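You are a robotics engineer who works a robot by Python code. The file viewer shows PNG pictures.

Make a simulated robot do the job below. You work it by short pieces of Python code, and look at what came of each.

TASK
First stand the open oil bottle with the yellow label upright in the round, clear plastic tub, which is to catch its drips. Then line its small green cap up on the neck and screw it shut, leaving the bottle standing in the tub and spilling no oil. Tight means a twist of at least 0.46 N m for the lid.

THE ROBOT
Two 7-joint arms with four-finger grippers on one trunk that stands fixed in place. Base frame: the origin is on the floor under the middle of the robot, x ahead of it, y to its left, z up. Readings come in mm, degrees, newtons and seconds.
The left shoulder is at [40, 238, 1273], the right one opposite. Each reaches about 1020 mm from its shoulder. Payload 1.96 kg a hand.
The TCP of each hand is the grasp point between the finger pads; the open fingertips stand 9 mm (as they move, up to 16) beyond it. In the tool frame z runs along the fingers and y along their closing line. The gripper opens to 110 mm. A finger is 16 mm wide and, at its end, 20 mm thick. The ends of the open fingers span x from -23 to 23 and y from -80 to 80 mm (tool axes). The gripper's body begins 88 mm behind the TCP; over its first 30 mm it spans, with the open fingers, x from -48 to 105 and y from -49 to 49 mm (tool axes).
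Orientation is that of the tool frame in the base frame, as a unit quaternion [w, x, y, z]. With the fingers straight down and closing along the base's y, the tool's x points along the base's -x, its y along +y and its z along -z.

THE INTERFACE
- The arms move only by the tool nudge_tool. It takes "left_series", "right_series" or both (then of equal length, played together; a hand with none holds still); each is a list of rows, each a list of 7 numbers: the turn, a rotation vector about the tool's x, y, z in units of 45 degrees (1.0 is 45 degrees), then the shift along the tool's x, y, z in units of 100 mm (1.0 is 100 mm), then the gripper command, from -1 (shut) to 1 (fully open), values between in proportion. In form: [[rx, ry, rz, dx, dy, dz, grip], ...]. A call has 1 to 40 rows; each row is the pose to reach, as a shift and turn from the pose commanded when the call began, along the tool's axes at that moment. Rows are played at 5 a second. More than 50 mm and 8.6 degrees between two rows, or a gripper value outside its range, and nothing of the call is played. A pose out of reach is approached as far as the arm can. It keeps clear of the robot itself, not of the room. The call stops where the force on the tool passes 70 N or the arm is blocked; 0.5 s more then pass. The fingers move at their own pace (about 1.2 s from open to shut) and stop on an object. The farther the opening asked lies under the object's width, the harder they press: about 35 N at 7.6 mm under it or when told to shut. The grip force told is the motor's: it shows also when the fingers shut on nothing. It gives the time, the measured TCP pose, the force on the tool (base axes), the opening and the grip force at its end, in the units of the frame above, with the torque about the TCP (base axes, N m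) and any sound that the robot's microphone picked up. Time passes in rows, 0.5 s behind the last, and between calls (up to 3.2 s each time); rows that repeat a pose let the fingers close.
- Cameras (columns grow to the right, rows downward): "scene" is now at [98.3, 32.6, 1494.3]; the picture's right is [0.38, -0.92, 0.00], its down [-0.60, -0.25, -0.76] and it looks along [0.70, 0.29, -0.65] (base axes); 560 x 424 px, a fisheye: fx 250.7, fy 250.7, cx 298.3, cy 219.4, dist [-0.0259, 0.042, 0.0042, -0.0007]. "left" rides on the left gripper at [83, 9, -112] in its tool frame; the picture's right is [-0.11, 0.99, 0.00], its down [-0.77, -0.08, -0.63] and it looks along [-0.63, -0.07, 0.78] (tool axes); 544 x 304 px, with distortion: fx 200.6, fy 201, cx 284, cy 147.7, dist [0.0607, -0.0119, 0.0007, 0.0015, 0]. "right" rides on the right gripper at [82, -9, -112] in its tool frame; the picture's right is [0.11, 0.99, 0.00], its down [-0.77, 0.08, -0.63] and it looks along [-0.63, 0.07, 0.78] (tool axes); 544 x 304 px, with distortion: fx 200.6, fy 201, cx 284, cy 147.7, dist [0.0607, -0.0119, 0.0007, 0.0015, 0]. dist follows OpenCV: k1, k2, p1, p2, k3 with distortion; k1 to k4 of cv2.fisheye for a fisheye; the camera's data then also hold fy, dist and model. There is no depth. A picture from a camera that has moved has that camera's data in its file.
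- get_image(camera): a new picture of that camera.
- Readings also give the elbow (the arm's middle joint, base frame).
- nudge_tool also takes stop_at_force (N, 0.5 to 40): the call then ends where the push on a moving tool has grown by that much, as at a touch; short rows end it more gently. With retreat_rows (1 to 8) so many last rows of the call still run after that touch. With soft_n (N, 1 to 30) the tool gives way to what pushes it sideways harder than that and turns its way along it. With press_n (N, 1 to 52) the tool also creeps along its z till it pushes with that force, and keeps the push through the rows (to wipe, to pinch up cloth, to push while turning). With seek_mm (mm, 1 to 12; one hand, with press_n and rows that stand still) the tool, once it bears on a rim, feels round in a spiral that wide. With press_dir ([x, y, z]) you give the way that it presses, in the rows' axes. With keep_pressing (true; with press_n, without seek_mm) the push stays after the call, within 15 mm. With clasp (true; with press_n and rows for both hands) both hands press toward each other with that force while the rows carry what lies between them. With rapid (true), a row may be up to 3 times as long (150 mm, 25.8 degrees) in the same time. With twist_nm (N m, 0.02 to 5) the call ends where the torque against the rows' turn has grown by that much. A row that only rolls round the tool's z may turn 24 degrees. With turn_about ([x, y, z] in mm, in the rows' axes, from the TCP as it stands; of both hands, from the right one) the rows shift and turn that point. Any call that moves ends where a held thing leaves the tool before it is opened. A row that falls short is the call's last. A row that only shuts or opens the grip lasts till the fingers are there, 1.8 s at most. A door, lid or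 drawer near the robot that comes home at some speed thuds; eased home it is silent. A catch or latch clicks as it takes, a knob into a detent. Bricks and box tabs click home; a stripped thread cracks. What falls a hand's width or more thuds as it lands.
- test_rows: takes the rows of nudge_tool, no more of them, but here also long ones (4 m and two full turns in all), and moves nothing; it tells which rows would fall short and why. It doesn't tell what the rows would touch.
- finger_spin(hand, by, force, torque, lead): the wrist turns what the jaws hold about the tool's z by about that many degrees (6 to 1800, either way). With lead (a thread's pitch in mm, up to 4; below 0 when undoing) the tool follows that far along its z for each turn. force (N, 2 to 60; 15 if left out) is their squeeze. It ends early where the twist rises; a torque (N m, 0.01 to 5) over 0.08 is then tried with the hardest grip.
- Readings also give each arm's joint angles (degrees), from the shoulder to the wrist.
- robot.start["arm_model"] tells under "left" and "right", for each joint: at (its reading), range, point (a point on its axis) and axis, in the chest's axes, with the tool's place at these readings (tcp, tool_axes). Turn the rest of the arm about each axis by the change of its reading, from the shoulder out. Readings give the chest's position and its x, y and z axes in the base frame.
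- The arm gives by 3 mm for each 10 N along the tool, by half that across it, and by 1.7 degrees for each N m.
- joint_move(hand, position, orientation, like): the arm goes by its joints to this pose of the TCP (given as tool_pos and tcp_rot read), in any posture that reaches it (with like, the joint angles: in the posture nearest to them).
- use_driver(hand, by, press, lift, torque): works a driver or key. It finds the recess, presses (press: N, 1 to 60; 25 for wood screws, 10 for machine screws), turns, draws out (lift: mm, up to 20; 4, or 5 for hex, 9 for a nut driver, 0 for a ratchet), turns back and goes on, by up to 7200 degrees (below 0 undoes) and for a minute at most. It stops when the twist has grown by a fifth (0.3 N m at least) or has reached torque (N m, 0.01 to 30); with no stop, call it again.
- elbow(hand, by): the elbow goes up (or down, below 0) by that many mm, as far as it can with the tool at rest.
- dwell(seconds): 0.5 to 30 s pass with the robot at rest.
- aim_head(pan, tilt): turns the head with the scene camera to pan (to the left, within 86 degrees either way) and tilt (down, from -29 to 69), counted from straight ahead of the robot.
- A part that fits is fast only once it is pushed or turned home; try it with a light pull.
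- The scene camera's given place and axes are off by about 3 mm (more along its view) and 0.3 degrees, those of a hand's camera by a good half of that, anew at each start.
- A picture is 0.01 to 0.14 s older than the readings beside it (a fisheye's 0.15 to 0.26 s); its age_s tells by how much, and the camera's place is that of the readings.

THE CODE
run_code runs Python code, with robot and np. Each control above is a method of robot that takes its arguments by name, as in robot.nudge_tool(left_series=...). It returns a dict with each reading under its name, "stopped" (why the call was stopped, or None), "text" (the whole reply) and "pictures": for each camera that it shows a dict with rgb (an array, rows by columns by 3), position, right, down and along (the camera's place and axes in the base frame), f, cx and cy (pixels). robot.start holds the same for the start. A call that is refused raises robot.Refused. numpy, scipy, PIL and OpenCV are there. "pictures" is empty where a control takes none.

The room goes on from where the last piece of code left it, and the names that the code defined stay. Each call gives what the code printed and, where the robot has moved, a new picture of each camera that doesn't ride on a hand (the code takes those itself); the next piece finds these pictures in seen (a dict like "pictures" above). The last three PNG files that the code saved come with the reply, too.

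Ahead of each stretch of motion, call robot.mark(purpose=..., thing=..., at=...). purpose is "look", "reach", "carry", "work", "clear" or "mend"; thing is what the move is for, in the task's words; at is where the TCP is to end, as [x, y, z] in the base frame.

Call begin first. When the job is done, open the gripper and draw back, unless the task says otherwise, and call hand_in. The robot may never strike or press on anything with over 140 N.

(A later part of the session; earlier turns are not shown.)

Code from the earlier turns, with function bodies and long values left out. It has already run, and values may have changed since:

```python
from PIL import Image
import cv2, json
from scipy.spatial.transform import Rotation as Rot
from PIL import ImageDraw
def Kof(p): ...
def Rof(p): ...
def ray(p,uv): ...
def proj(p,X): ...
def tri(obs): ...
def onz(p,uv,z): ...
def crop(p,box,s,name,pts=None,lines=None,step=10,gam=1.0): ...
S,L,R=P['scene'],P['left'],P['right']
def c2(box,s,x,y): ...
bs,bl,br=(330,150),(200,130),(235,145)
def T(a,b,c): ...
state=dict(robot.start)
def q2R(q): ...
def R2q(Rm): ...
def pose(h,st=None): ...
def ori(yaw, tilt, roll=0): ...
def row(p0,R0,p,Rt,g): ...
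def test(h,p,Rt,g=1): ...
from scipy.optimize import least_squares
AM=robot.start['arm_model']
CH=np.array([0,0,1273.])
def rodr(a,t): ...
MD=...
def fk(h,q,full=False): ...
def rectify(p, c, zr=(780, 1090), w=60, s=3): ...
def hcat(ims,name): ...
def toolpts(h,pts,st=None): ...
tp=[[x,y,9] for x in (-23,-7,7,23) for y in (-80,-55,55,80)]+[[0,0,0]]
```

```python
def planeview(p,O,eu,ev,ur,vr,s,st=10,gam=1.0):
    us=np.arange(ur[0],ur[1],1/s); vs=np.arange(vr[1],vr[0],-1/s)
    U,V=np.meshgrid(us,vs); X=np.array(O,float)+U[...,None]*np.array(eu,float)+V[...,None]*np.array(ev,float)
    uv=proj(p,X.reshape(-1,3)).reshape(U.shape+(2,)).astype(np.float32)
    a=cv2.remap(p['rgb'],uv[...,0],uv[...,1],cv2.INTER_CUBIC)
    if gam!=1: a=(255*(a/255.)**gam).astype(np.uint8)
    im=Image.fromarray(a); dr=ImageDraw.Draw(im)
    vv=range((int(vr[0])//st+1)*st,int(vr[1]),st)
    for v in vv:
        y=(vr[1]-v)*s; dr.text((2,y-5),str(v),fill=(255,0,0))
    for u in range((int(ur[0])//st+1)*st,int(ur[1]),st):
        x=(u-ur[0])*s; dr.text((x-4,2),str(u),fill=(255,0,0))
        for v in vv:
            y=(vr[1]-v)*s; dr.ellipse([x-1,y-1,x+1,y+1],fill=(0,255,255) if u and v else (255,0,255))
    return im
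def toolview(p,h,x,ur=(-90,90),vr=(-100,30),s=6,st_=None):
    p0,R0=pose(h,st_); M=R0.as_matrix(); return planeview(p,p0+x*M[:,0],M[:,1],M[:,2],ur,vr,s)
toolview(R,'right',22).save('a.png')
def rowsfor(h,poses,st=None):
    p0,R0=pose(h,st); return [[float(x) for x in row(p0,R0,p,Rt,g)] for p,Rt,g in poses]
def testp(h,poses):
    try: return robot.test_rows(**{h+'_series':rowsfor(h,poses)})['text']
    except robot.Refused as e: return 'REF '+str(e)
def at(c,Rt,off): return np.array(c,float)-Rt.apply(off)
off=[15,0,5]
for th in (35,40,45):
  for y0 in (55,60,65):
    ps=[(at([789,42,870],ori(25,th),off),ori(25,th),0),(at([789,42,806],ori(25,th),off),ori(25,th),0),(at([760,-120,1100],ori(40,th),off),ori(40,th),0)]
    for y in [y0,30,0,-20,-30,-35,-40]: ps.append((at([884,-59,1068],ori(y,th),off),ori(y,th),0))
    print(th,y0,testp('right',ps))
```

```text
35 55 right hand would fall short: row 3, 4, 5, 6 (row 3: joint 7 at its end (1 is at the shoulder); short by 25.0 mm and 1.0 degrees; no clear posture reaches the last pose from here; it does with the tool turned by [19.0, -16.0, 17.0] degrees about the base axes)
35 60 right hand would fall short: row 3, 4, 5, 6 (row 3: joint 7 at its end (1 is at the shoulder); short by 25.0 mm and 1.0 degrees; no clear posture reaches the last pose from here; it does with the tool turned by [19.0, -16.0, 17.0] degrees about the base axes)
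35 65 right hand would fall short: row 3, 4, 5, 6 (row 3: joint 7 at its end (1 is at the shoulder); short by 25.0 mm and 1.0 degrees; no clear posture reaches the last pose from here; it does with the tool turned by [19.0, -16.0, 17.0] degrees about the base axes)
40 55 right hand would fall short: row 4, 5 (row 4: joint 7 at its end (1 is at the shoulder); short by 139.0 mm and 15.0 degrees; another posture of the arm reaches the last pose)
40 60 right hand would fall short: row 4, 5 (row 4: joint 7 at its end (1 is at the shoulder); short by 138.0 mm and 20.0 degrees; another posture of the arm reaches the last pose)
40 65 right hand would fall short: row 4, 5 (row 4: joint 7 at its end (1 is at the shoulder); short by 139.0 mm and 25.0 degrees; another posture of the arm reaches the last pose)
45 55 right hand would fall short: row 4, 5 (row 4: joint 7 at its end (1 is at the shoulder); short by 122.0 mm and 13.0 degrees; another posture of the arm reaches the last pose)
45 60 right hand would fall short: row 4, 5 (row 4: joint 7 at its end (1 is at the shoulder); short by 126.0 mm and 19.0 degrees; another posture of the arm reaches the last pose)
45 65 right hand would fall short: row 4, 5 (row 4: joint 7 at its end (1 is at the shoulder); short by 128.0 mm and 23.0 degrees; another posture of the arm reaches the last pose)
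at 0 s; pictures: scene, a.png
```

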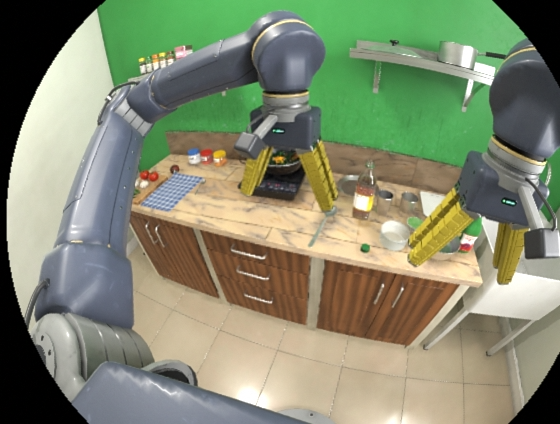

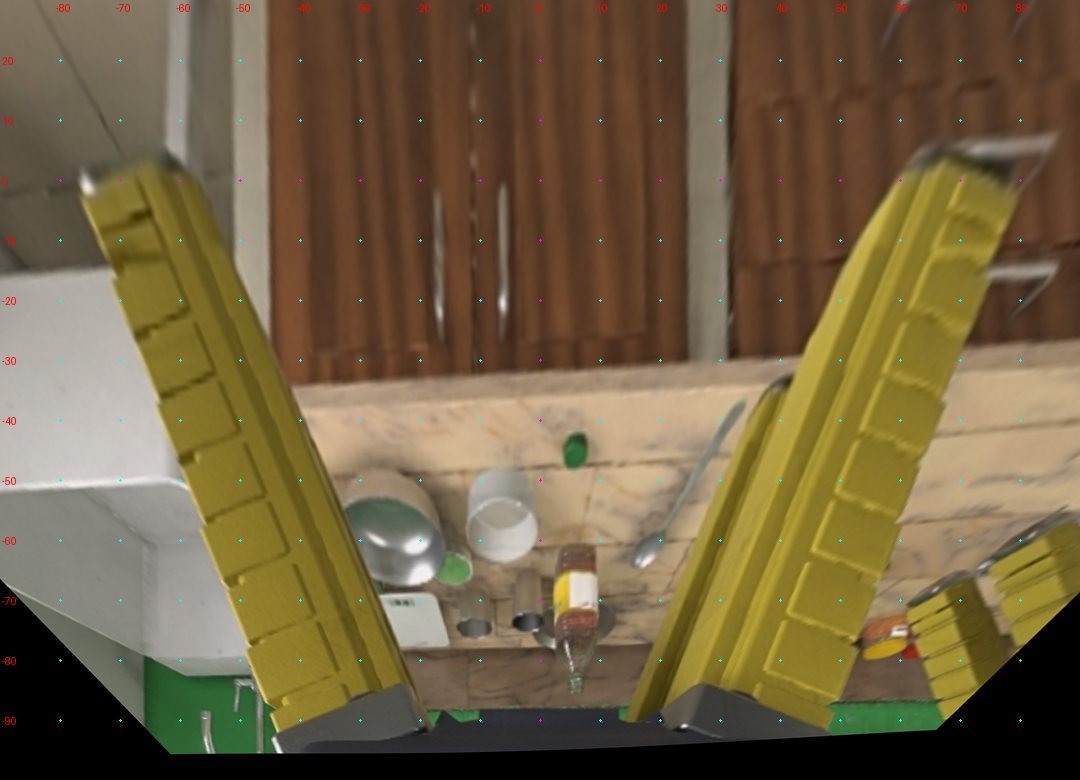

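```python
def swivel(h,q):
    p,Rm,pts,axs=fk(h,q,True); s,e,w=pts[1],pts[3],pts[5]
    d=(w-s)/np.linalg.norm(w-s); up=np.array([0,0,1.])-d*d[2]; up/=np.linalg.norm(up); out=np.cross(up,d)*(1 if h=='left' else -1)
    v=e-s; v=v-d*(v@d); 
    ua=pts[2]-s; ua=ua-d*(ua@d)
    return np.degrees(np.arctan2(ua@up,ua@out))
def ik(h,p,Rt,q0,sw=None,lim=True):
    m=MD[h]; M=Rt.as_matrix(); q0=np.array(q0,float)
    def f(q):
        a,b=fk(h,q); r=list(a-p)+list(Rot.from_matrix(b@M.T).as_rotvec()*300)
        if sw is not None: r.append((swivel(h,q)-sw)*0.3)
        return np.array(r+list((q-q0)*0.003))
    if lim: s=least_squares(f,np.clip(q0,m['rg'][:,0]+.1,m['rg'][:,1]-.1),bounds=(m['rg'][:,0],m['rg'][:,1]))
    else: s=least_squares(f,q0)
    return s.x,np.linalg.norm(s.fun[:3]),np.degrees(np.linalg.norm(s.fun[3:6])/300)
np.set_printoptions(suppress=True,precision=1,linewidth=160)
print(swivel('left',MD['left']['at']),swivel('right',MD['right']['at']))
th=42
for sw in (15,-20,-50):
    print('sw',sw)
    q=MD['right']['at']; q2=np.array([70,0,-80,30,40,-50,50.])
    for c,y in [([789,42,806],25),([789,42,806],40)]+[([884,-59,1068],y) for y in (60,45,30,12,-10,-35)]:
        Rt=ori(y,th); q,e,a=ik('right',at(c,Rt,off),Rt,q,sw,False); q2,e2,a2=ik('right',at(c,Rt,off),Rt,q2,sw,False)
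        print(' ',c,y,q,round(e,1),'|',q2[4:],round(e2,1))
```

```text
-4.998045762595091 0.27261812439614835
sw 15
  [789, 42, 806] 25 [  75.3    6.4 -112.    60.4 -143.3   37.5 -127.3] 0.0 | [ 56.  -37.5  72. ] 0.0
  [789, 42, 806] 40 [  75.     8.2 -111.    57.3 -118.4   26.3 -158.1] 0.0 | [ 74.9 -26.3  35.3] 0.0
  [884, -59, 1068] 60 [  92.1    9.7 -105.3   32.4  -61.7   62.  -247.2] 0.0 | [151.8 -62.1 -33.8] 0.0
  [884, -59, 1068] 45 [  93.8   14.3 -105.6   48.1  -77.    47.9 -211.7] 0.0 | [128.  -47.9  -6.7] 0.0
  [884, -59, 1068] 30 [  94.7   15.  -105.6   55.9  -99.8   46.  -177.4] 0.0 | [104.1 -46.   26.5] 0.0
  [884, -59, 1068] 12 [  94.9   12.7 -105.4   59.  -122.4   55.  -148.1] 0.0 | [ 86.8 -55.   61.1] 0.0
  [884, -59, 1068] -10 [  94.4    6.6 -104.9   54.3 -137.3   71.8 -130.1] 0.0 | [ 82.5 -71.8  89.6] 0.0
  [884, -59, 1068] -35 [  92.2   -5.6 -104.7   33.9 -144.    88.3 -124.1] 0.0 | [ 87.7 -88.3 107.7] 0.0
sw -20
  [789, 42, 806] 25 [  60.     7.8  -78.5   60.4 -158.3   52.8 -155.1] 0.0 | [ 49.6 -52.9  52.8] 0.0
  [789, 42, 806] 40 [  60.3    9.2  -76.8   57.3 -138.2   45.4 -180.8] 0.0 | [ 65.5 -45.5  22.9] 0.0
  [884, -59, 1068] 60 [  83.5    9.3  -69.8   32.4 -102.    73.8 -245.3] 0.0 | [119.2 -73.8 -24.2] 0.0
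  [884, -59, 1068] 45 [  81.1   13.8  -69.6   48.  -116.1   66.5 -214.2] 0.0 | [100.2 -66.6   2.1] 0.0
  [884, -59, 1068] 30 [  80.    14.4  -69.8   55.9 -133.2   67.3 -188.6] 0.0 | [ 83.7 -67.3  28.2] 0.0
  [884, -59, 1068] 12 [  79.7   12.2  -70.3   59.  -151.9   75.2 -165.9] 0.0 | [ 70.2 -75.3  56.2] 0.0
  [884, -59, 1068] -10 [  80.5    6.1  -71.2   54.3 -169.1   88.8 -148.6] 0.0 | [ 63.  -88.8  83.5] 0.0
  [884, -59, 1068] -35 [  83.4   -5.9  -71.6   33.8 -180.    98.9 -136.5] 0.0 | [ 60.6 -98.9 104.2] 0.0
sw -50
  [789, 42, 806] 25 [  48.1    2.1  -50.4   60.4 -173.8   62.8 -177.3] 0.0 | [ 40.2 -62.8  36.6] 0.0
  [789, 42, 806] 40 [  49.2    3.4  -48.3   57.3 -156.6   59.3 -200.4] 0.0 | [ 55.2 -59.3  11.4] 0.0
  [884, -59, 1068] 60 [  77.5    5.1  -40.    32.4 -134.3   85.3 -250.5] 0.0 | [ 95.2 -85.4 -21. ] 0.0
  [884, -59, 1068] 45 [  72.3    7.6  -39.9   48.  -146.    82.3 -224.9] 0.0 | [ 81.2 -82.3   2.3] 0.0
  [884, -59, 1068] 30 [  69.8    7.4  -40.4   55.9 -159.9   83.  -204.1] 0.0 | [ 67.9 -83.1  23.6] 0.0
  [884, -59, 1068] 12 [  68.9    4.9  -41.5   59.  -177.    88.2 -184.3] 0.0 | [ 54.7 -88.3  47.4] 0.0
  [884, -59, 1068] -10 [  70.5   -0.4  -43.1   54.3 -195.6   97.3 -166.2] 0.0 | [ 43.6 -97.4  73.1] 0.0
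  [884, -59, 1068] -35 [  76.9   -9.9  -43.5   33.9 -209.1  102.7 -147.5] 0.0 | [  34.9 -102.7   96.5] 0.0
at 0 s; pictures: none, as the robot has not moved
```

```python
for sw in (10,-25,-55):
    print('sw',sw)
    q=np.array([70,0,-80,50,-60,-30,60.]); q2=np.array([70,0,-80,50,100,30,-100.])
    for c,y in [([870,110,975],-4),([985,102,957],-4),([980,102,1035],-4),([884,-59,1035],-18),([884,-59,957],-18),([884,-59,957],-35),([884,-59,957],-45)]:
        Rt=ori(y,83); q,e,a=ik('left',np.array(c,float),Rt,q,sw,False); q2,e2,a2=ik('left',np.array(c,float),Rt,q2,sw,False)
        print(' ',c,y,q,round(e,1),'|',q2[4:],round(e2,1))
Rt=ori(25,42); pt=at([789,42,806],Rt,[15,0,75]); print(pt)
qr,e,a=ik('right',pt,Rt,[68,7,-95,60,53,-45,62],0); print(qr,e,a)
for t in np.linspace(0,1,9):
    p,M=fk('right',MD['right']['at']*(1-t)+qr*t); print(p,M[:,2])
Rt=ori(-4,83); ql,e,a=ik('left',np.array([870,110,975.]),Rt,[70,0,-80,50,-60,-30,60.],-10); print(ql,e,a)
for t in np.linspace(0,1,9):
    p,M=fk('left',MD['left']['at']*(1-t)+ql*t); print(p,M[:,2])
```

```text
sw 10
  [870, 110, 975] -4 [  73.9   21.1 -105.1   73.6   -2.4  -62.   131.5] 0.0 | [144.1  62.1 -82. ] 0.0
  [985, 102, 957] -4 [  70.4    0.6 -103.3   22.1  -26.8  -28.1  140.9] 0.0 | [139.   28.2 -53.4] 0.0
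  [980, 102, 1035] -4 [  77.8    9.5 -102.7   44.    -5.1  -38.1  124. ] 0.0 | [155.3  38.1 -75.6] 0.0
  [884, -59, 1035] -18 [  79.1    8.1 -105.4   64.8   -2.5  -48.2  124.8] 0.0 | [152.2  48.3 -80.4] 0.0
  [884, -59, 957] -18 [  72.7    4.8 -107.3   55.3  -13.8  -45.3  133.3] 0.0 | [142.7  45.3 -70.3] 0.0
  [884, -59, 957] -35 [  72.3    8.4 -105.4   51.3  -54.7  -23.9  156.6] 0.0 | [113.3  23.9 -35.5] 0.0
  [884, -59, 957] -45 [  71.9    8.  -104.3   43.8 -107.   -21.5  205.1] 0.0 | [62.2 21.6 14.2] 0.0
sw -25
  [870, 110, 975] -4 [ 54.5  20.  -68.2  73.6 -12.8 -51.1  99.6] 0.0 | [ 140.3   51.2 -107.3] 0.0
  [985, 102, 957] -4 [ 64.6   0.2 -68.8  22.1 -49.2 -22.  124.9] 0.0 | [119.8  22.1 -66.2] 0.0
  [980, 102, 1035] -4 [ 66.3   8.6 -67.7  44.  -14.9 -32.4  95.2] 0.0 | [ 148.6   32.4 -101.4] 0.0
  [884, -59, 1035] -18 [ 62.7   7.8 -72.1  64.8  -7.4 -41.   90.5] 0.0 | [ 151.5   41.1 -110.7] 0.0
  [884, -59, 957] -18 [ 58.6   4.9 -73.9  55.3 -23.6 -34.8 102.5] 0.0 | [138.7  34.8 -95.3] 0.0
  [884, -59, 957] -35 [ 59.1   8.  -71.   51.3 -48.1  -6.8 109.8] 0.0 | [128.6   6.8 -73.7] 0.0
  [884, -59, 957] -45 [ 60.5   7.4 -69.5  43.7 -17.5  13.3  67.6] 0.0 | [ 169.1  -13.2 -105.7] 0.0
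sw -55
  [870, 110, 975] -4 [ 41.4  10.7 -39.1  73.6 -16.3 -40.4  68.3] 0.0 | [ 142.9   40.4 -132.5] 0.0
  [985, 102, 957] -4 [ 60.6  -2.8 -39.3  22.1 -70.7 -15.3 113.4] 0.0 | [101.7  15.4 -74.4] 0.0
  [980, 102, 1035] -4 [ 58.5   2.7 -38.6  44.  -19.6 -26.2  66.8] 0.0 | [ 147.2   26.2 -126.5] 0.0
  [884, -59, 1035] -18 [ 50.8   0.4 -44.6  64.8  -6.2 -34.9  57. ] 0.0 | [ 155.9   34.9 -140.9] 0.0
  [884, -59, 957] -18 [ 48.1  -1.2 -46.1  55.3 -24.3 -25.   69.4] 0.0 | [ 143.1   25.1 -123.3] 0.0
  [884, -59, 957] -35 [ 49.6   1.8 -42.4  51.3  63.1 -11.  -25.9] 0.0 | [ 423.1  -11.  -385.9] 0.0
  [884, -59, 957] -45 [ 52.5   1.8 -40.5  43.8 112.5 -23.6 -70.1] 0.0 | [ 472.5  -23.6 -430.1] 0.0
[753.6  25.5 871.8]
[ 72.1  15.9 -96.9  79.   53.1 -55.5  74.3] 8.744169255073823e-05 1.2044479500236839e-05
[ 351.2 -101.1 1269. ] [-0.  0. -1.]
[ 337.4  -28.7 1259. ] [-0.3  0.2 -0.9]
[ 341.2   47.6 1274.8] [-0.5  0.5 -0.7]
[ 386.5  117.2 1300.6] [-0.5  0.8 -0.4]
[ 478.8  166.4 1305.7] [-0.3  1.  -0.1]
[ 597.4  182.9 1261.6] [0.1 1.  0. ]
[ 704.2  160.7 1160.1] [ 0.5  0.9 -0.1]
[ 762.2  103.8 1018.6] [ 0.7  0.6 -0.4]
[753.6  25.5 871.8] [ 0.6  0.3 -0.7]
[ 62.7  21.9 -83.9  73.6  -8.9 -56.2 113.7] 0.00016757866328098034 3.43466465928108e-05
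[ 408.2  181.1 1264. ] [-0. -0. -1.]
[ 442.1  104.7 1242.9] [-0.1 -0.3 -1. ]
[ 478.    27.6 1236.7] [-0.2 -0.6 -0.8]
[ 529.8  -36.3 1242.3] [-0.1 -0.8 -0.5]
[ 604.9  -73.8 1245.2] [ 0.  -1.  -0.3]
[ 697.3  -76.  1226.5] [ 0.3 -0.9 -0. ]
[ 788.   -40.8 1172.8] [ 0.6 -0.8  0.1]
[ 852.1   25.5 1084.2] [ 0.9 -0.5  0. ]
[870. 110. 975.] [ 1.  -0.1 -0.1]
at 0 s; pictures: none, as the robot has not moved
```

```python
off=np.array([-15,0,4.])
for th in (45,50):
  for y0 in (55,60,64):
    o=lambda y: ori(y,th,180)
    ps=[(np.array([560,-30,1080.]),ori(14,th/2,90),0),(at([789,42,870],o(25),off),o(25),0),(at([789,42,806],o(25),off),o(25),0),(at([740,-170,1080],o(40),off),o(40),0)]
    for y in [y0,30,0,-20,-30,-35,-40,0,y0]: ps.append((at([884,-59,1068],o(y),off),o(y),0))
    print(th,y0,testp('right',ps))
```

```text
45 55 right hand would fall short: row 7, 13 (row 7: the arm is stretched; short by 4.0 mm and 278.0 degrees; another posture of the arm reaches the last pose)
45 60 right hand would fall short: row 7, 13 (row 7: the arm is stretched; short by 4.0 mm and 278.0 degrees; another posture of the arm reaches the last pose)
45 64 right hand would fall short: row 7, 13 (row 7: the arm is stretched; short by 4.0 mm and 278.0 degrees; another posture of the arm reaches the last pose)
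50 55 right hand would fall short: row 7, 13 (row 7: the arm is stretched; short by 4.0 mm and 274.0 degrees; another posture of the arm reaches the last pose)
50 60 right hand would fall short: row 7, 13 (row 7: the arm is stretched; short by 4.0 mm and 275.0 degrees; another posture of the arm reaches the last pose)
50 64 right hand would fall short: row 7, 13 (row 7: the arm is stretched; short by 4.0 mm and 274.0 degrees; another posture of the arm reaches the last pose)
at 0 s; pictures: scene
```

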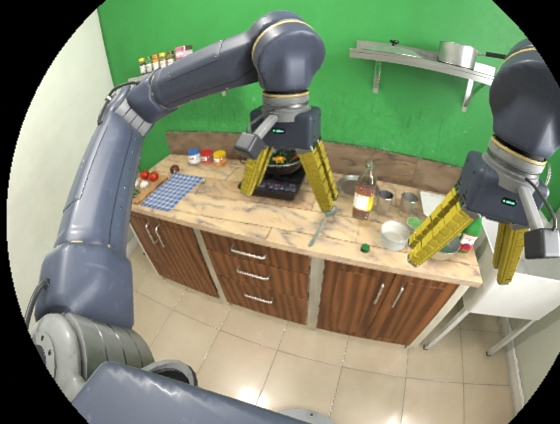

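```python
from scipy.spatial.transform import Slerp
from scipy.interpolate import PchipInterpolator
def rowsfor(h,poses,base=None):
    p0,R0=base or pose(h); out=[];prev=np.zeros(3)
    for p,Rt,g in poses:
        r=np.array(row(p0,R0,p,Rt,g),float); n=np.linalg.norm(r[:3])
        if n>1e-6:
            alt=r[:3]*(1-8/n)
            if np.linalg.norm(alt-prev)<np.linalg.norm(r[:3]-prev): r[:3]=alt
        prev=r[:3].copy(); out.append([float(x) for x in r])
    return out
for th in (45,50):
  for y0 in (55,60,64,68):
    o=lambda y: ori(y,th,180)
    ps=[(np.array([560,-30,1080.]),ori(14,th/2,90),0),(at([789,42,870],o(25),off),o(25),0),(at([789,42,806],o(25),off),o(25),0),(at([740,-170,1080],o(40),off),o(40),0)]
    for y in [y0,30,0,-20,-30,-35,-40,0,y0]: ps.append((at([884,-59,1068],o(y),off),o(y),0))
    print(th,y0,testp('right',ps))
def G(w): return float(np.clip(w/55-1,-1,1))
def path(way,n=None,vmax=42,wmax=8.0,ease=True):
    # way: list of (pos, Rot, grip), first one is the present pose; smooth curve through them
    R0=way[0][1]; V=[];prev=np.zeros(3)
    for p,Rt,g in way:
        V.append(list(p)+list((R0.inv()*Rt).as_rotvec(degrees=True))+[g])
    V=np.array(V,float); d=np.maximum(np.linalg.norm(np.diff(V[:,:3],axis=0),axis=1)/vmax,np.linalg.norm(np.diff(V[:,3:6],axis=0),axis=1)/wmax)+1e-3
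    s=np.r_[0,np.cumsum(d)]; F=PchipInterpolator(s/s[-1],V)
    N=n or max(2,int(s[-1]))
    while True:
        t=np.linspace(0,1,N+1)
        if ease:
            a=.25; t=np.where(t<a,t*t/(2*a),np.where(t>1-a,1-a-(1-t)**2/(2*a),t-a/2))/(1-a)
        W=F(np.clip(t,0,1))
        if np.linalg.norm(np.diff(W[:,:3],axis=0),axis=1).max()<=vmax and np.linalg.norm(np.diff(W[:,3:6],axis=0),axis=1).max()<=wmax: break
        N+=1
    return [(w[:3],R0*Rot.from_rotvec(w[3:6],degrees=True),float(np.clip(w[6],-1,1))) for w in W[1:]]
def upd(r):
    for k,v in r.items():
        if k not in('pictures',): state[k]=v
    return r
def go(h,poses,**kw):
    return upd(robot.nudge_tool(**{h+'_series':rowsfor(h,poses)},**kw))
def ytr(Rt,roll=0):
    M=(Rt*Rot.from_euler('z',-roll,degrees=True)).as_matrix(); z=M[:,2]
    yaw=np.degrees(np.arctan2(z[1],z[0])); tilt=np.degrees(np.arccos(-z[2]))
    return np.array([yaw,tilt,(ori(yaw,tilt,roll).inv()*Rt).as_rotvec(degrees=True)[2]])
def show(r,hs=('left','right')):
    print('t',r.get('time'),'stopped:',r['stopped'])
    for h in hs:
        print(h,r[h+'_tool_pos'],'ytr',ytr(q2R(r[h+'_tcp_rot']),180 if h=='right' else 0),'F',r[h+'_ft_force'],'T',r[h+'_torque'],'w',r[h+'_gripper_width'],'g',r[h+'_grasp_force'],'q',r[h+'_joint angles'])
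def pic(c): return robot.get_image(camera=c)['pictures'][c]
TH=45; oR=lambda y: ori(y,TH,180)
p0,R0=pose('right')
ps=path([(p0,R0,1),(at([789,42,862],oR(25),off),oR(25),G(60))]); print(len(ps),ps[-1][0],testp('right',ps))
```

```text
45 55 every row is in reach
45 60 every row is in reach
45 64 every row is in reach
45 68 every row is in reach
50 55 every row is in reach
50 60 every row is in reach
50 64 every row is in reach
50 68 every row is in reach
27 [796.   45.3 875.4] every row is in reach
at 0 s; pictures: scene
```

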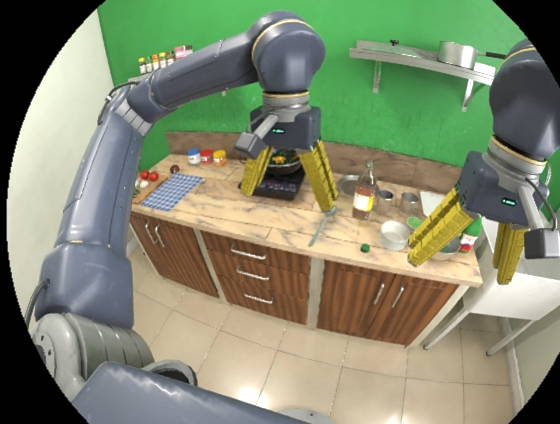

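```python
robot.mark(purpose='reach',thing='small green cap',at=[796,45,821])
r=go('right',ps); show(r)
R1=pic('right'); L1=pic('left'); S1=pic('scene'); st1=dict(state)
crop(R1,(0,0,544,304),2,'a.png',pts=proj(R1,[[789,42,812]]),step=50)
toolview(R1,'right',22).save('b.png')
crop(L1,(180,100,330,260),6,'c.png')
```

```text
t 5.9 stopped: None
left [407.8, 181.4, 1265.0] ytr [-88.1   0.1 -91.9] F [-0.5, -0.1, 0.8] T [-0.01, 0.0, -0.03] w 109.7 g 0.1 q [110.8, 42.3, -77.3, 124.7, -107.1, 127.8, -134.6]
right [795.4, 44.1, 874.9] ytr [24.8 44.7 -0.2] F [-0.7, -0.1, -0.4] T [0.01, 0.0, 0.03] w 61.6 g 3.1 q [60.1, 10.2, -73.4, 68.6, -163.9, 59.4, 23.7]
at 6 s; pictures: scene, a.png, b.png, c.png
```

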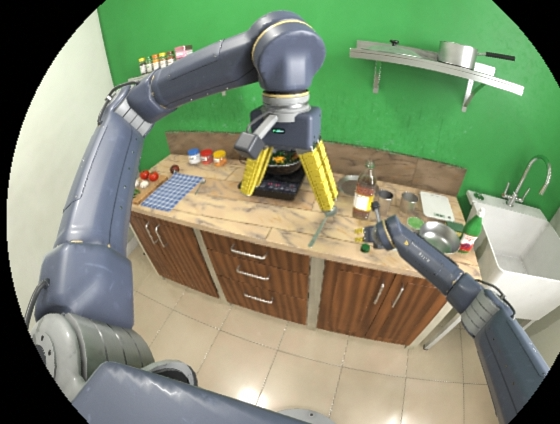

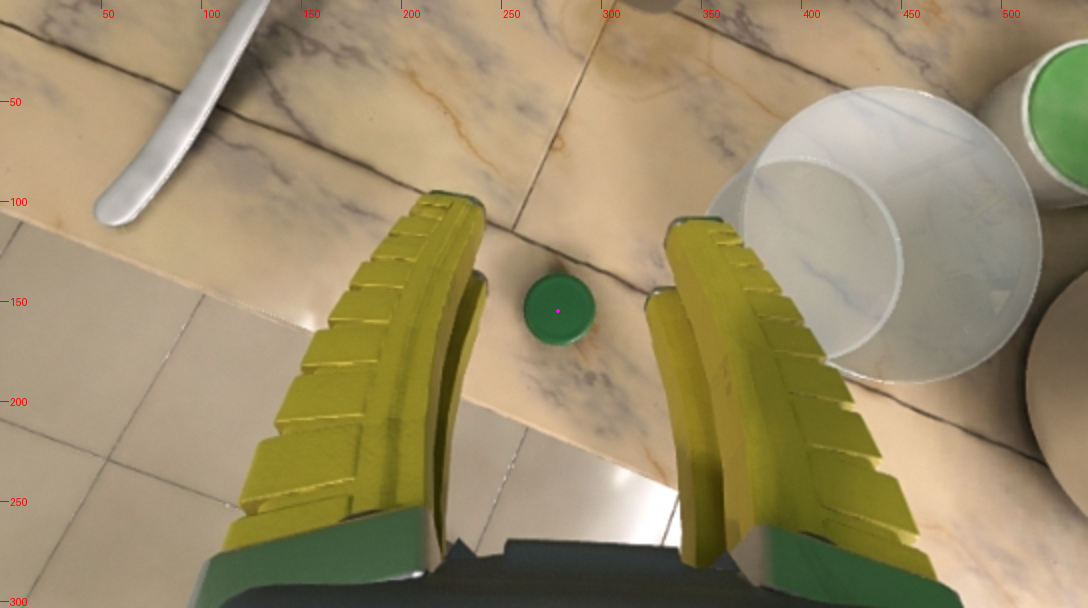

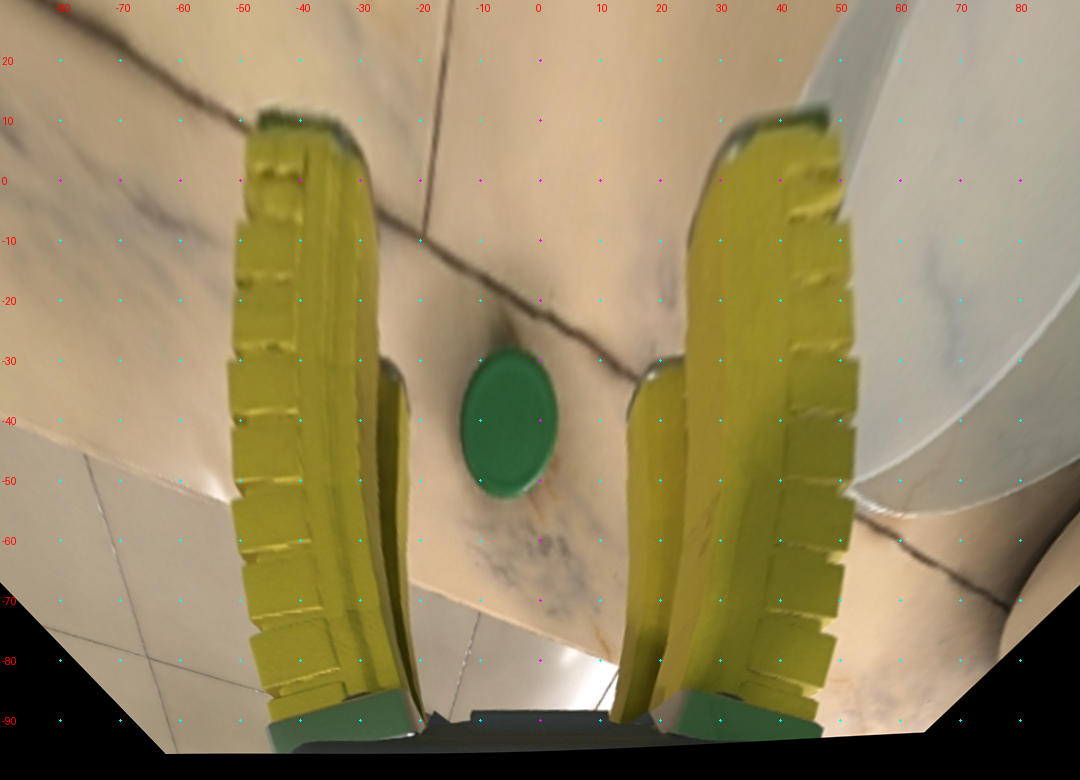

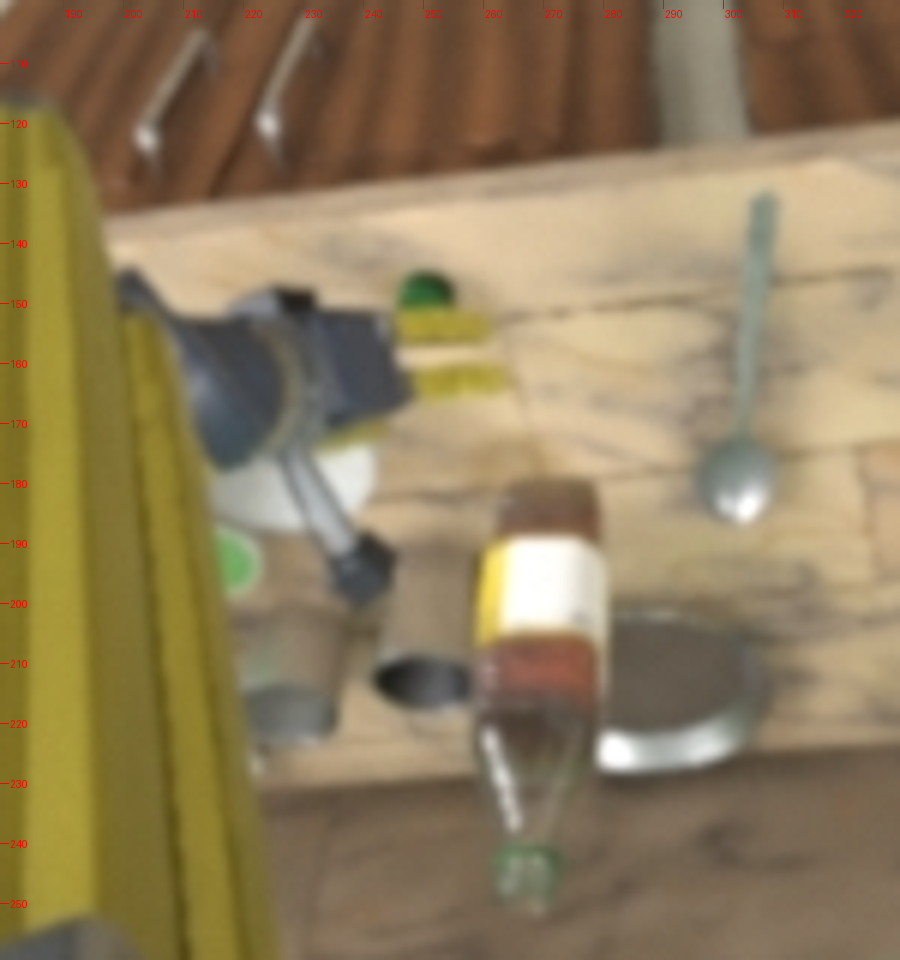

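```python
from scipy import ndimage as ndi
def greenedge(p,c0,r0,n=72):
    a=p['rgb'].astype(float); g=a[...,1]-a[...,0]; out=[]
    for t in np.linspace(0,2*np.pi,n,endpoint=False):
        rs=np.arange(r0-6,r0+6,.1); u=c0[0]+rs*np.cos(t); v=c0[1]+rs*np.sin(t)
        s=ndi.map_coordinates(a[...,0],[v,u],order=1); lo=s[:20].mean(); hi=s[-20:].mean()
        k=np.argmax(s>(lo+hi)/2); out.append((u[k],v[k]))
    return np.array(out)
def circ(X):
    X=np.array(X)[:,:2]; s=least_squares(lambda c:np.linalg.norm(X-c[:2],axis=1)-c[2],np.r_[X.mean(0),X.std(0).mean()*1.4],loss='soft_l1',f_scale=.3); return s.x,np.abs(s.fun).mean()
def onzf(p,uv,z):
    o,d=ray(p,uv); return o+d*(z-o[2])/d[2]
E=greenedge(R1,(279,154),18)
print('cap',circ([onzf(R1,e,811) for e in E]), R1['position'])
print('plank',tri([(R1,(255.8,114.6)),(S,c2(bs,8,215,745)),(L,c2(bl,8,508,186)),(R,c2(br,8,600,172))]))
print('plank R',tri([(R1,(255.8,114.6)),(R,c2(br,8,600,172))]))
def circle(c,r,n=60): 
    t=np.linspace(0,2*np.pi,n); return np.array(c,float)+np.stack([r*np.cos(t),r*np.sin(t),0*t],1)
crop(R1,(230,20,544,210),4,'a.png',lines=[proj(R1,circle([887,-59,844],61)),proj(R1,circle([887,-59,794],56))],pts=E,step=20)
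hcat([planeview(p,(0,0,793),(0,-1,0),(1,0,0),(-250,150),(700,1000),1.4,50) for p in (R1,R)],'b.png')
hcat([planeview(p,(0,0,793),(0,-1,0),(1,0,0),(-250,150),(700,1000),1.4,50) for p in (S,L)],'c.png')
```

```text
cap (array([790.4,  42.1,  18.1]), np.float64(0.35598014359389074)) [ 772.8   44.6 1010. ]
plank (array([816.6,  83.1, 794.1]), [1.6, 1.7, 0.5, 2.0])
plank R (array([817.5,  84.2, 790.4]), [1.3, 1.3])
at 6 s; pictures: a.png, b.png, c.png
```

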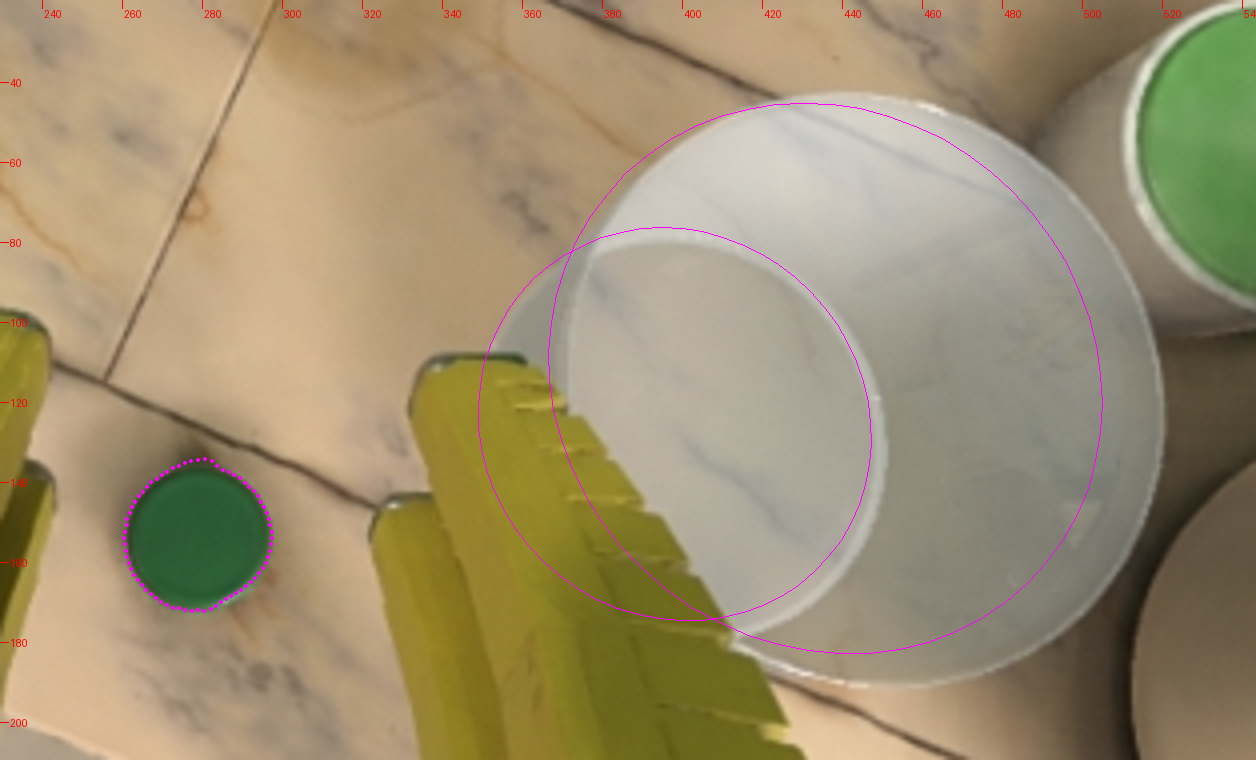

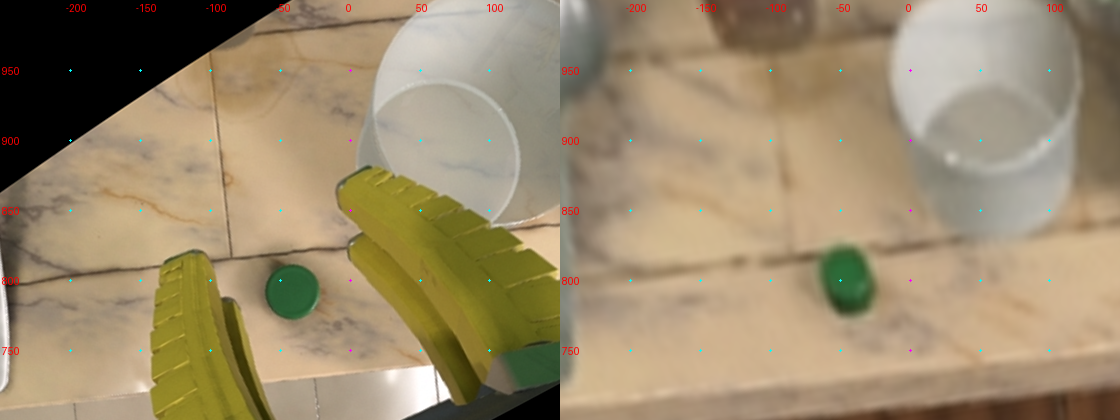

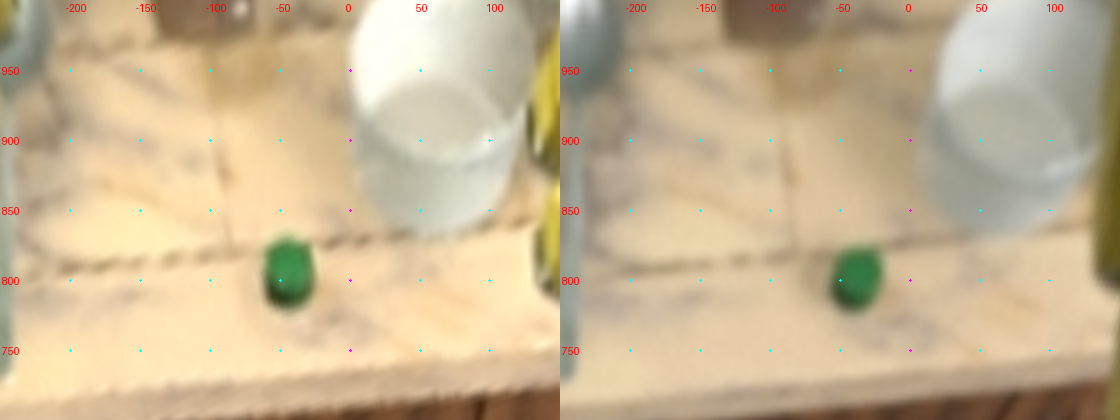

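```python
off=np.array([-15,0,2.]); capxy=np.array([790.2,42.2])
def tcpover(xy,Rt,z,o=None):
    p=at([xy[0],xy[1],0],Rt,off if o is None else o); p[2]=z; return p
p0,R0=pose('right'); Rg=oR(33)
ps=path([(p0,R0,G(60)),(tcpover(capxy,Rg,829),Rg,G(50))],n=10,ease=False)
ps+=[(tcpover(capxy,Rg,z),Rg,G(50)) for z in np.arange(827.5,810,-1.2)]
r=go('right',ps,stop_at_force=3); show(r,['right']); print(r['text'][:300])
R2=pic('right'); L2=pic('left'); st2=dict(state)
crop(R2,(180,70,400,230),5,'a.png',pts=proj(R2,toolpts('right',[off,[-15,25,2],[-15,-25,2]])),step=20)
crop(L2,(220,120,290,180),12,'c.png')
```

```text
t 9.5 stopped: stopped in row 15 (right hand): the force on the tool changed by as much as was asked; the commanded pose now lies on the row's line, as far along as the tool got
right [799.3, 47.7, 823.6] ytr [33.1 44.9  0.1] F [0.3, -0.1, 1.3] T [-0.06, -0.01, -0.02] w 50.9 g 3.1 q [58.5, 9.2, -75.1, 60.4, -151.5, 46.4, 13.5]
time: 9.5
left_tool_pos: [407.9, 181.5, 1265.0]
left_tcp_rot: [-0.001, -0.033, 0.999, -0.001]
left_ft_force: [-0.6, -0.8, 0.2]
left_torque: [0.0, 0.01, 0.02]
left_gripper_width: 109.7
left_grasp_force: 0.0
left_joint angles: [110.8, 42.3, -77.3, 124.7, -107.1, 127.8, -134.6]
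left_elbow: [362.2, 512.
at 10 s; pictures: scene, a.png, c.png
```

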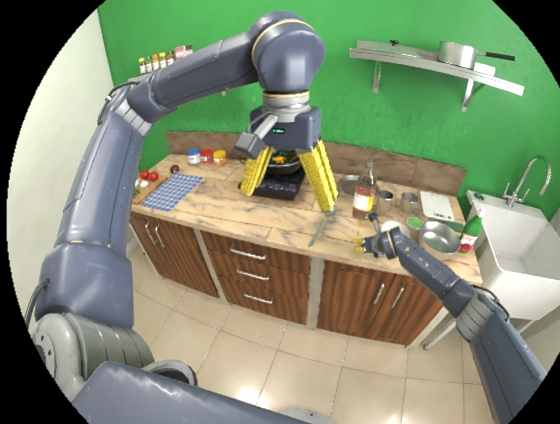

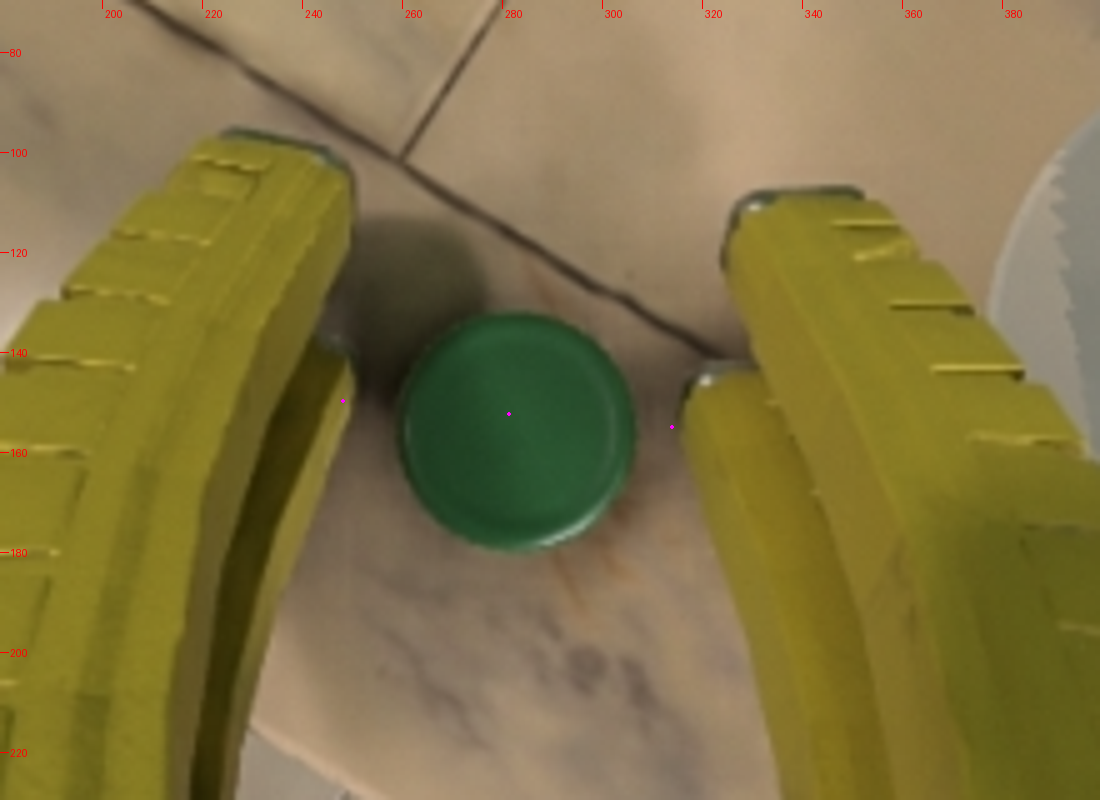

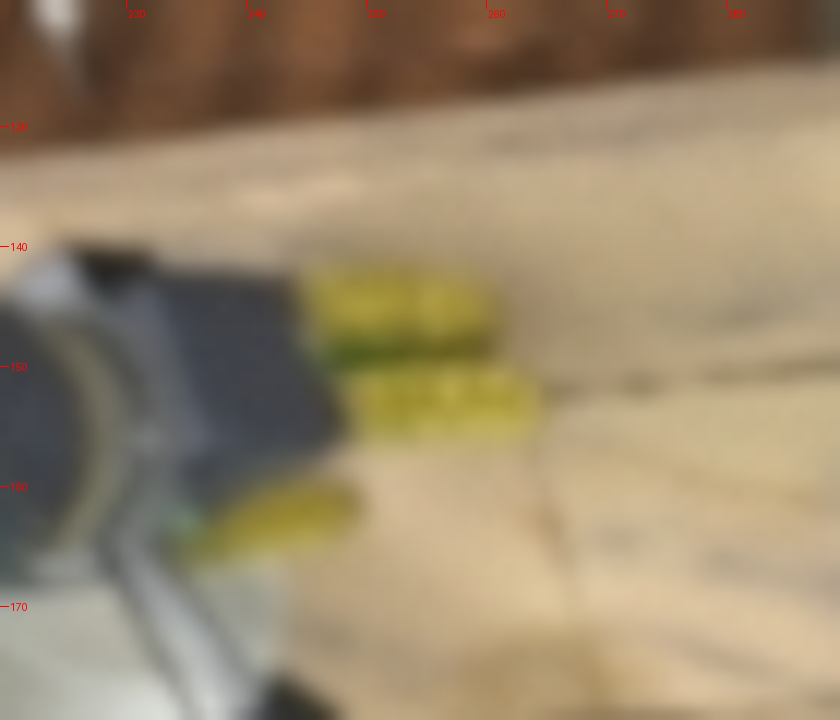

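```python
def greenedge(p,c0,r0,n=72,w=5):
    a=p['rgb'].astype(float); g=a[...,1]-a[...,0]; out=[]
    for t in np.linspace(0,2*np.pi,n,endpoint=False):
        rs=np.arange(r0-w,r0+w,.1); u=c0[0]+rs*np.cos(t); v=c0[1]+rs*np.sin(t)
        s=ndi.map_coordinates(g,[v,u],order=3); d=np.gradient(ndi.gaussian_filter1d(s,5))
        k=np.argmin(d); out.append((u[k],v[k]))
    return np.array(out)
E1=greenedge(R1,(279,154),17.5); E2=greenedge(R2,(283,156),23.7)
np.set_printoptions(precision=2)
for z in (808,812,816,820):
    print(z,circ([onzf(R1,e,z) for e in E1]),circ([onzf(R2,e,z) for e in E2]))
print('plank',tri([(R1,(255.8,114.6)),(R2,(259.8,101.6))]))
print(toolpts('right',[off]))
# cap height from the far pictures
ims=[]
for p in (S,L,R):
    c=proj(p,[[790,42,805]])[0].astype(int)
    ims.append(crop(p,(c[0]-10,c[1]-10,c[0]+10,c[1]+10),18,'a.png',lines=[proj(p,circle([790,42,797],16.7)),proj(p,circle([790,42,812],16.7))]))
hcat(ims,'a.png')
```

```text
808 (array([790.41,  41.36,  17.99]), np.float64(0.0963925205625741)) (array([790.69,  39.95,  18.41]), np.float64(0.11769413505277976))
812 (array([790.06,  41.43,  17.63]), np.float64(0.09449691217552465)) (array([790.33,  40.03,  17.93]), np.float64(0.11466679352737626))
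816 (array([789.71,  41.49,  17.28]), np.float64(0.0926008308546346)) (array([789.96,  40.11,  17.45]), np.float64(0.11163881551854526))
820 (array([789.36,  41.56,  16.92]), np.float64(0.09070427103578232)) (array([789.6 ,  40.19,  16.98]), np.float64(0.10861016688931462))
plank (array([820. ,  87.5, 778.5]), [0.3, 0.3])
[[791.56  42.7  811.59]]
at 10 s; pictures: a.png
```

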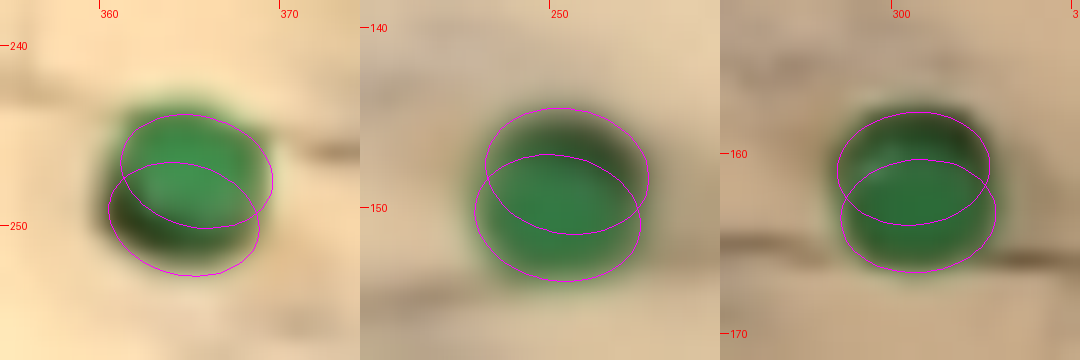

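```python
def hd(y): return np.array([np.cos(np.radians(y)),np.sin(np.radians(y)),0])
Z=np.array([0,0,1.])
p0,R0=pose('right'); pg=p0-3.3*hd(33)+0.8*Z
r=go('right',[(p0+0.8*Z-1.5*hd(33),R0,G(50)),(pg,R0,G(46)),(pg,R0,G(40)),(pg,R0,G(34)),(pg,R0,G(24))]); show(r,['right'])
R3=pic('right'); st3=dict(state)
crop(R3,(180,70,400,230),5,'a.png',pts=proj(R3,toolpts('right',[off,[-15,17,2],[-15,-17,2]])),step=20)
toolview(R3,'right',22,(-60,60),s=7).save('b.png')
```

```text
t 11.0 stopped: stopped in row 3 (right hand): the held thing left the tool; the commanded pose is now the measured one
right [795.6, 45.3, 825.5] ytr [32.91 44.88 -0.03] F [0.2, -0.2, 0.6] T [-0.02, 0.06, -0.02] w 39.8 g 3.0 q [58.3, 9.8, -75.1, 61.6, -152.1, 46.9, 14.0]
at 11 s; pictures: scene, a.png, b.png
```

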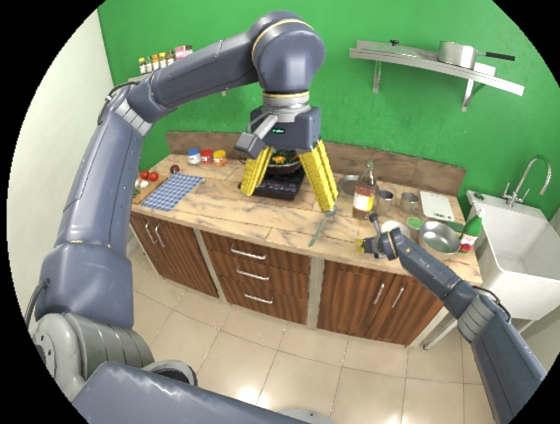

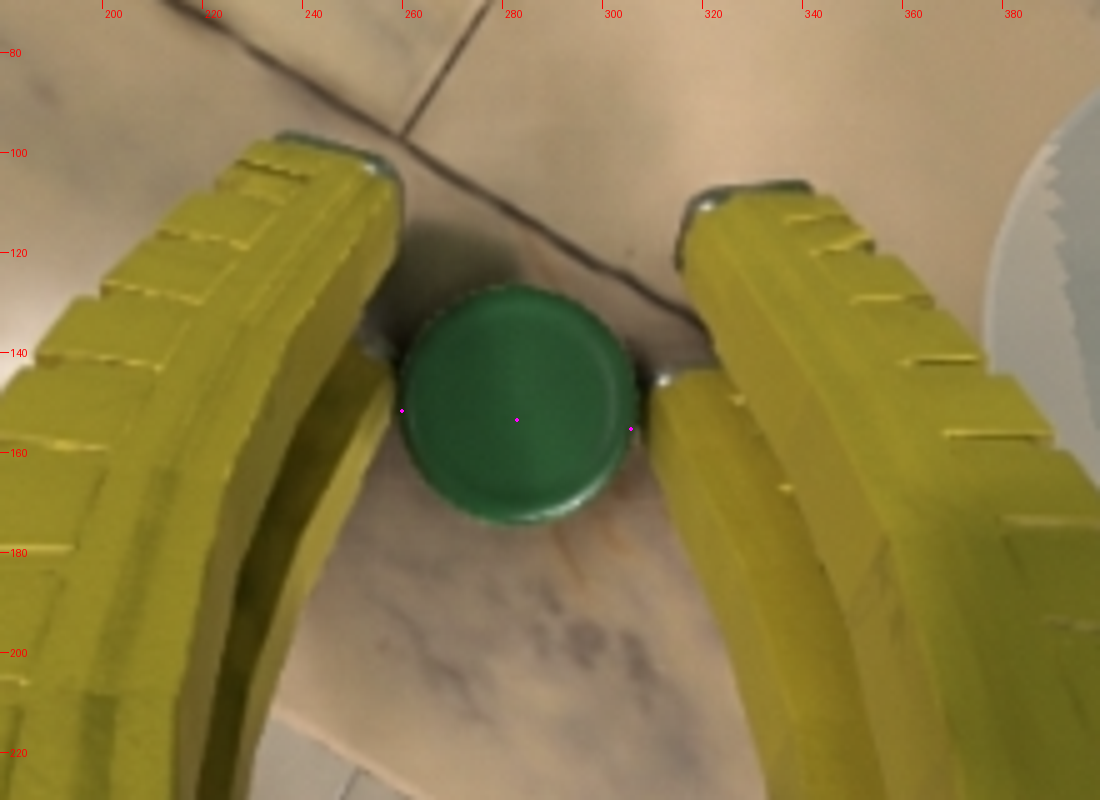

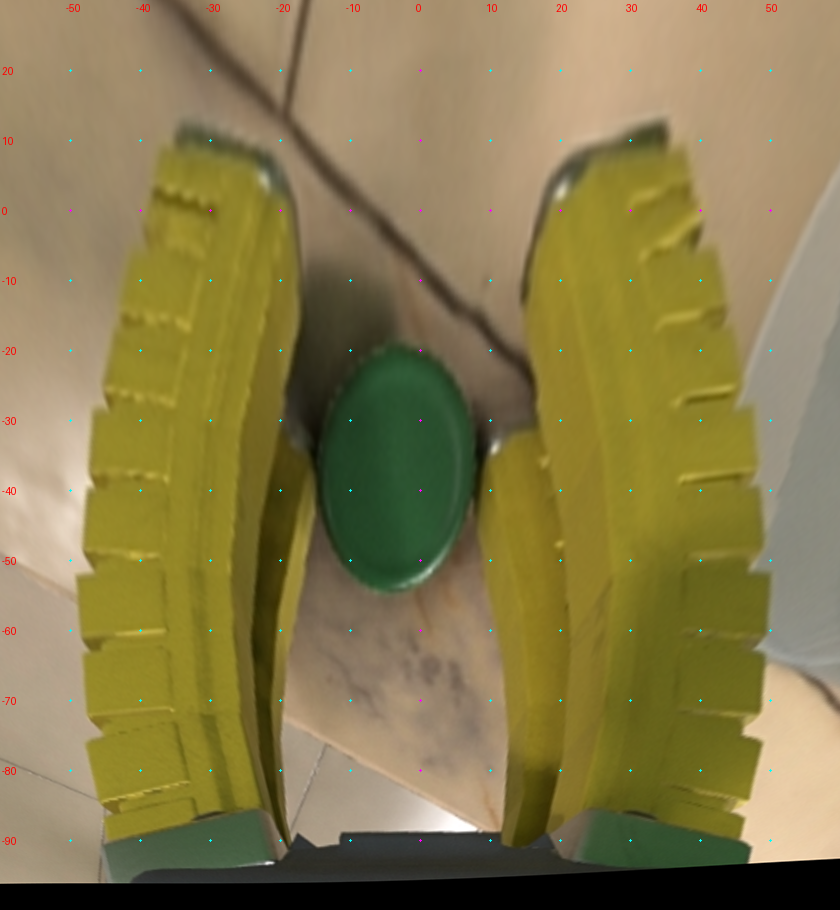

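```python
p0,R0=pose('right'); pg=p0+1.0*hd(33)-1.0*Z
r=go('right',[(pg,R0,-1)]*4); show(r,['right'])
R3=pic('right'); st3=dict(state)
crop(R3,(180,70,400,230),5,'a.png',pts=proj(R3,toolpts('right',[off,[-15,17,2],[-15,-17,2]])),step=20)
E3=greenedge(R3,(283,152),23.7); print(circ([onzf(R3,e,812) for e in E3]))
```

```text
t 12.0 stopped: None
right [795.4, 45.4, 827.1] ytr [33.02 45.02  0.07] F [-2.0, -1.7, 4.5] T [0.01, 0.04, -0.04] w 34.7 g 34.6 q [58.4, 9.8, -75.1, 61.5, -151.9, 46.9, 13.9]
(array([790.86,  40.9 ,  17.72]), np.float64(0.1455721222992682))
at 12 s; pictures: scene, a.png
```

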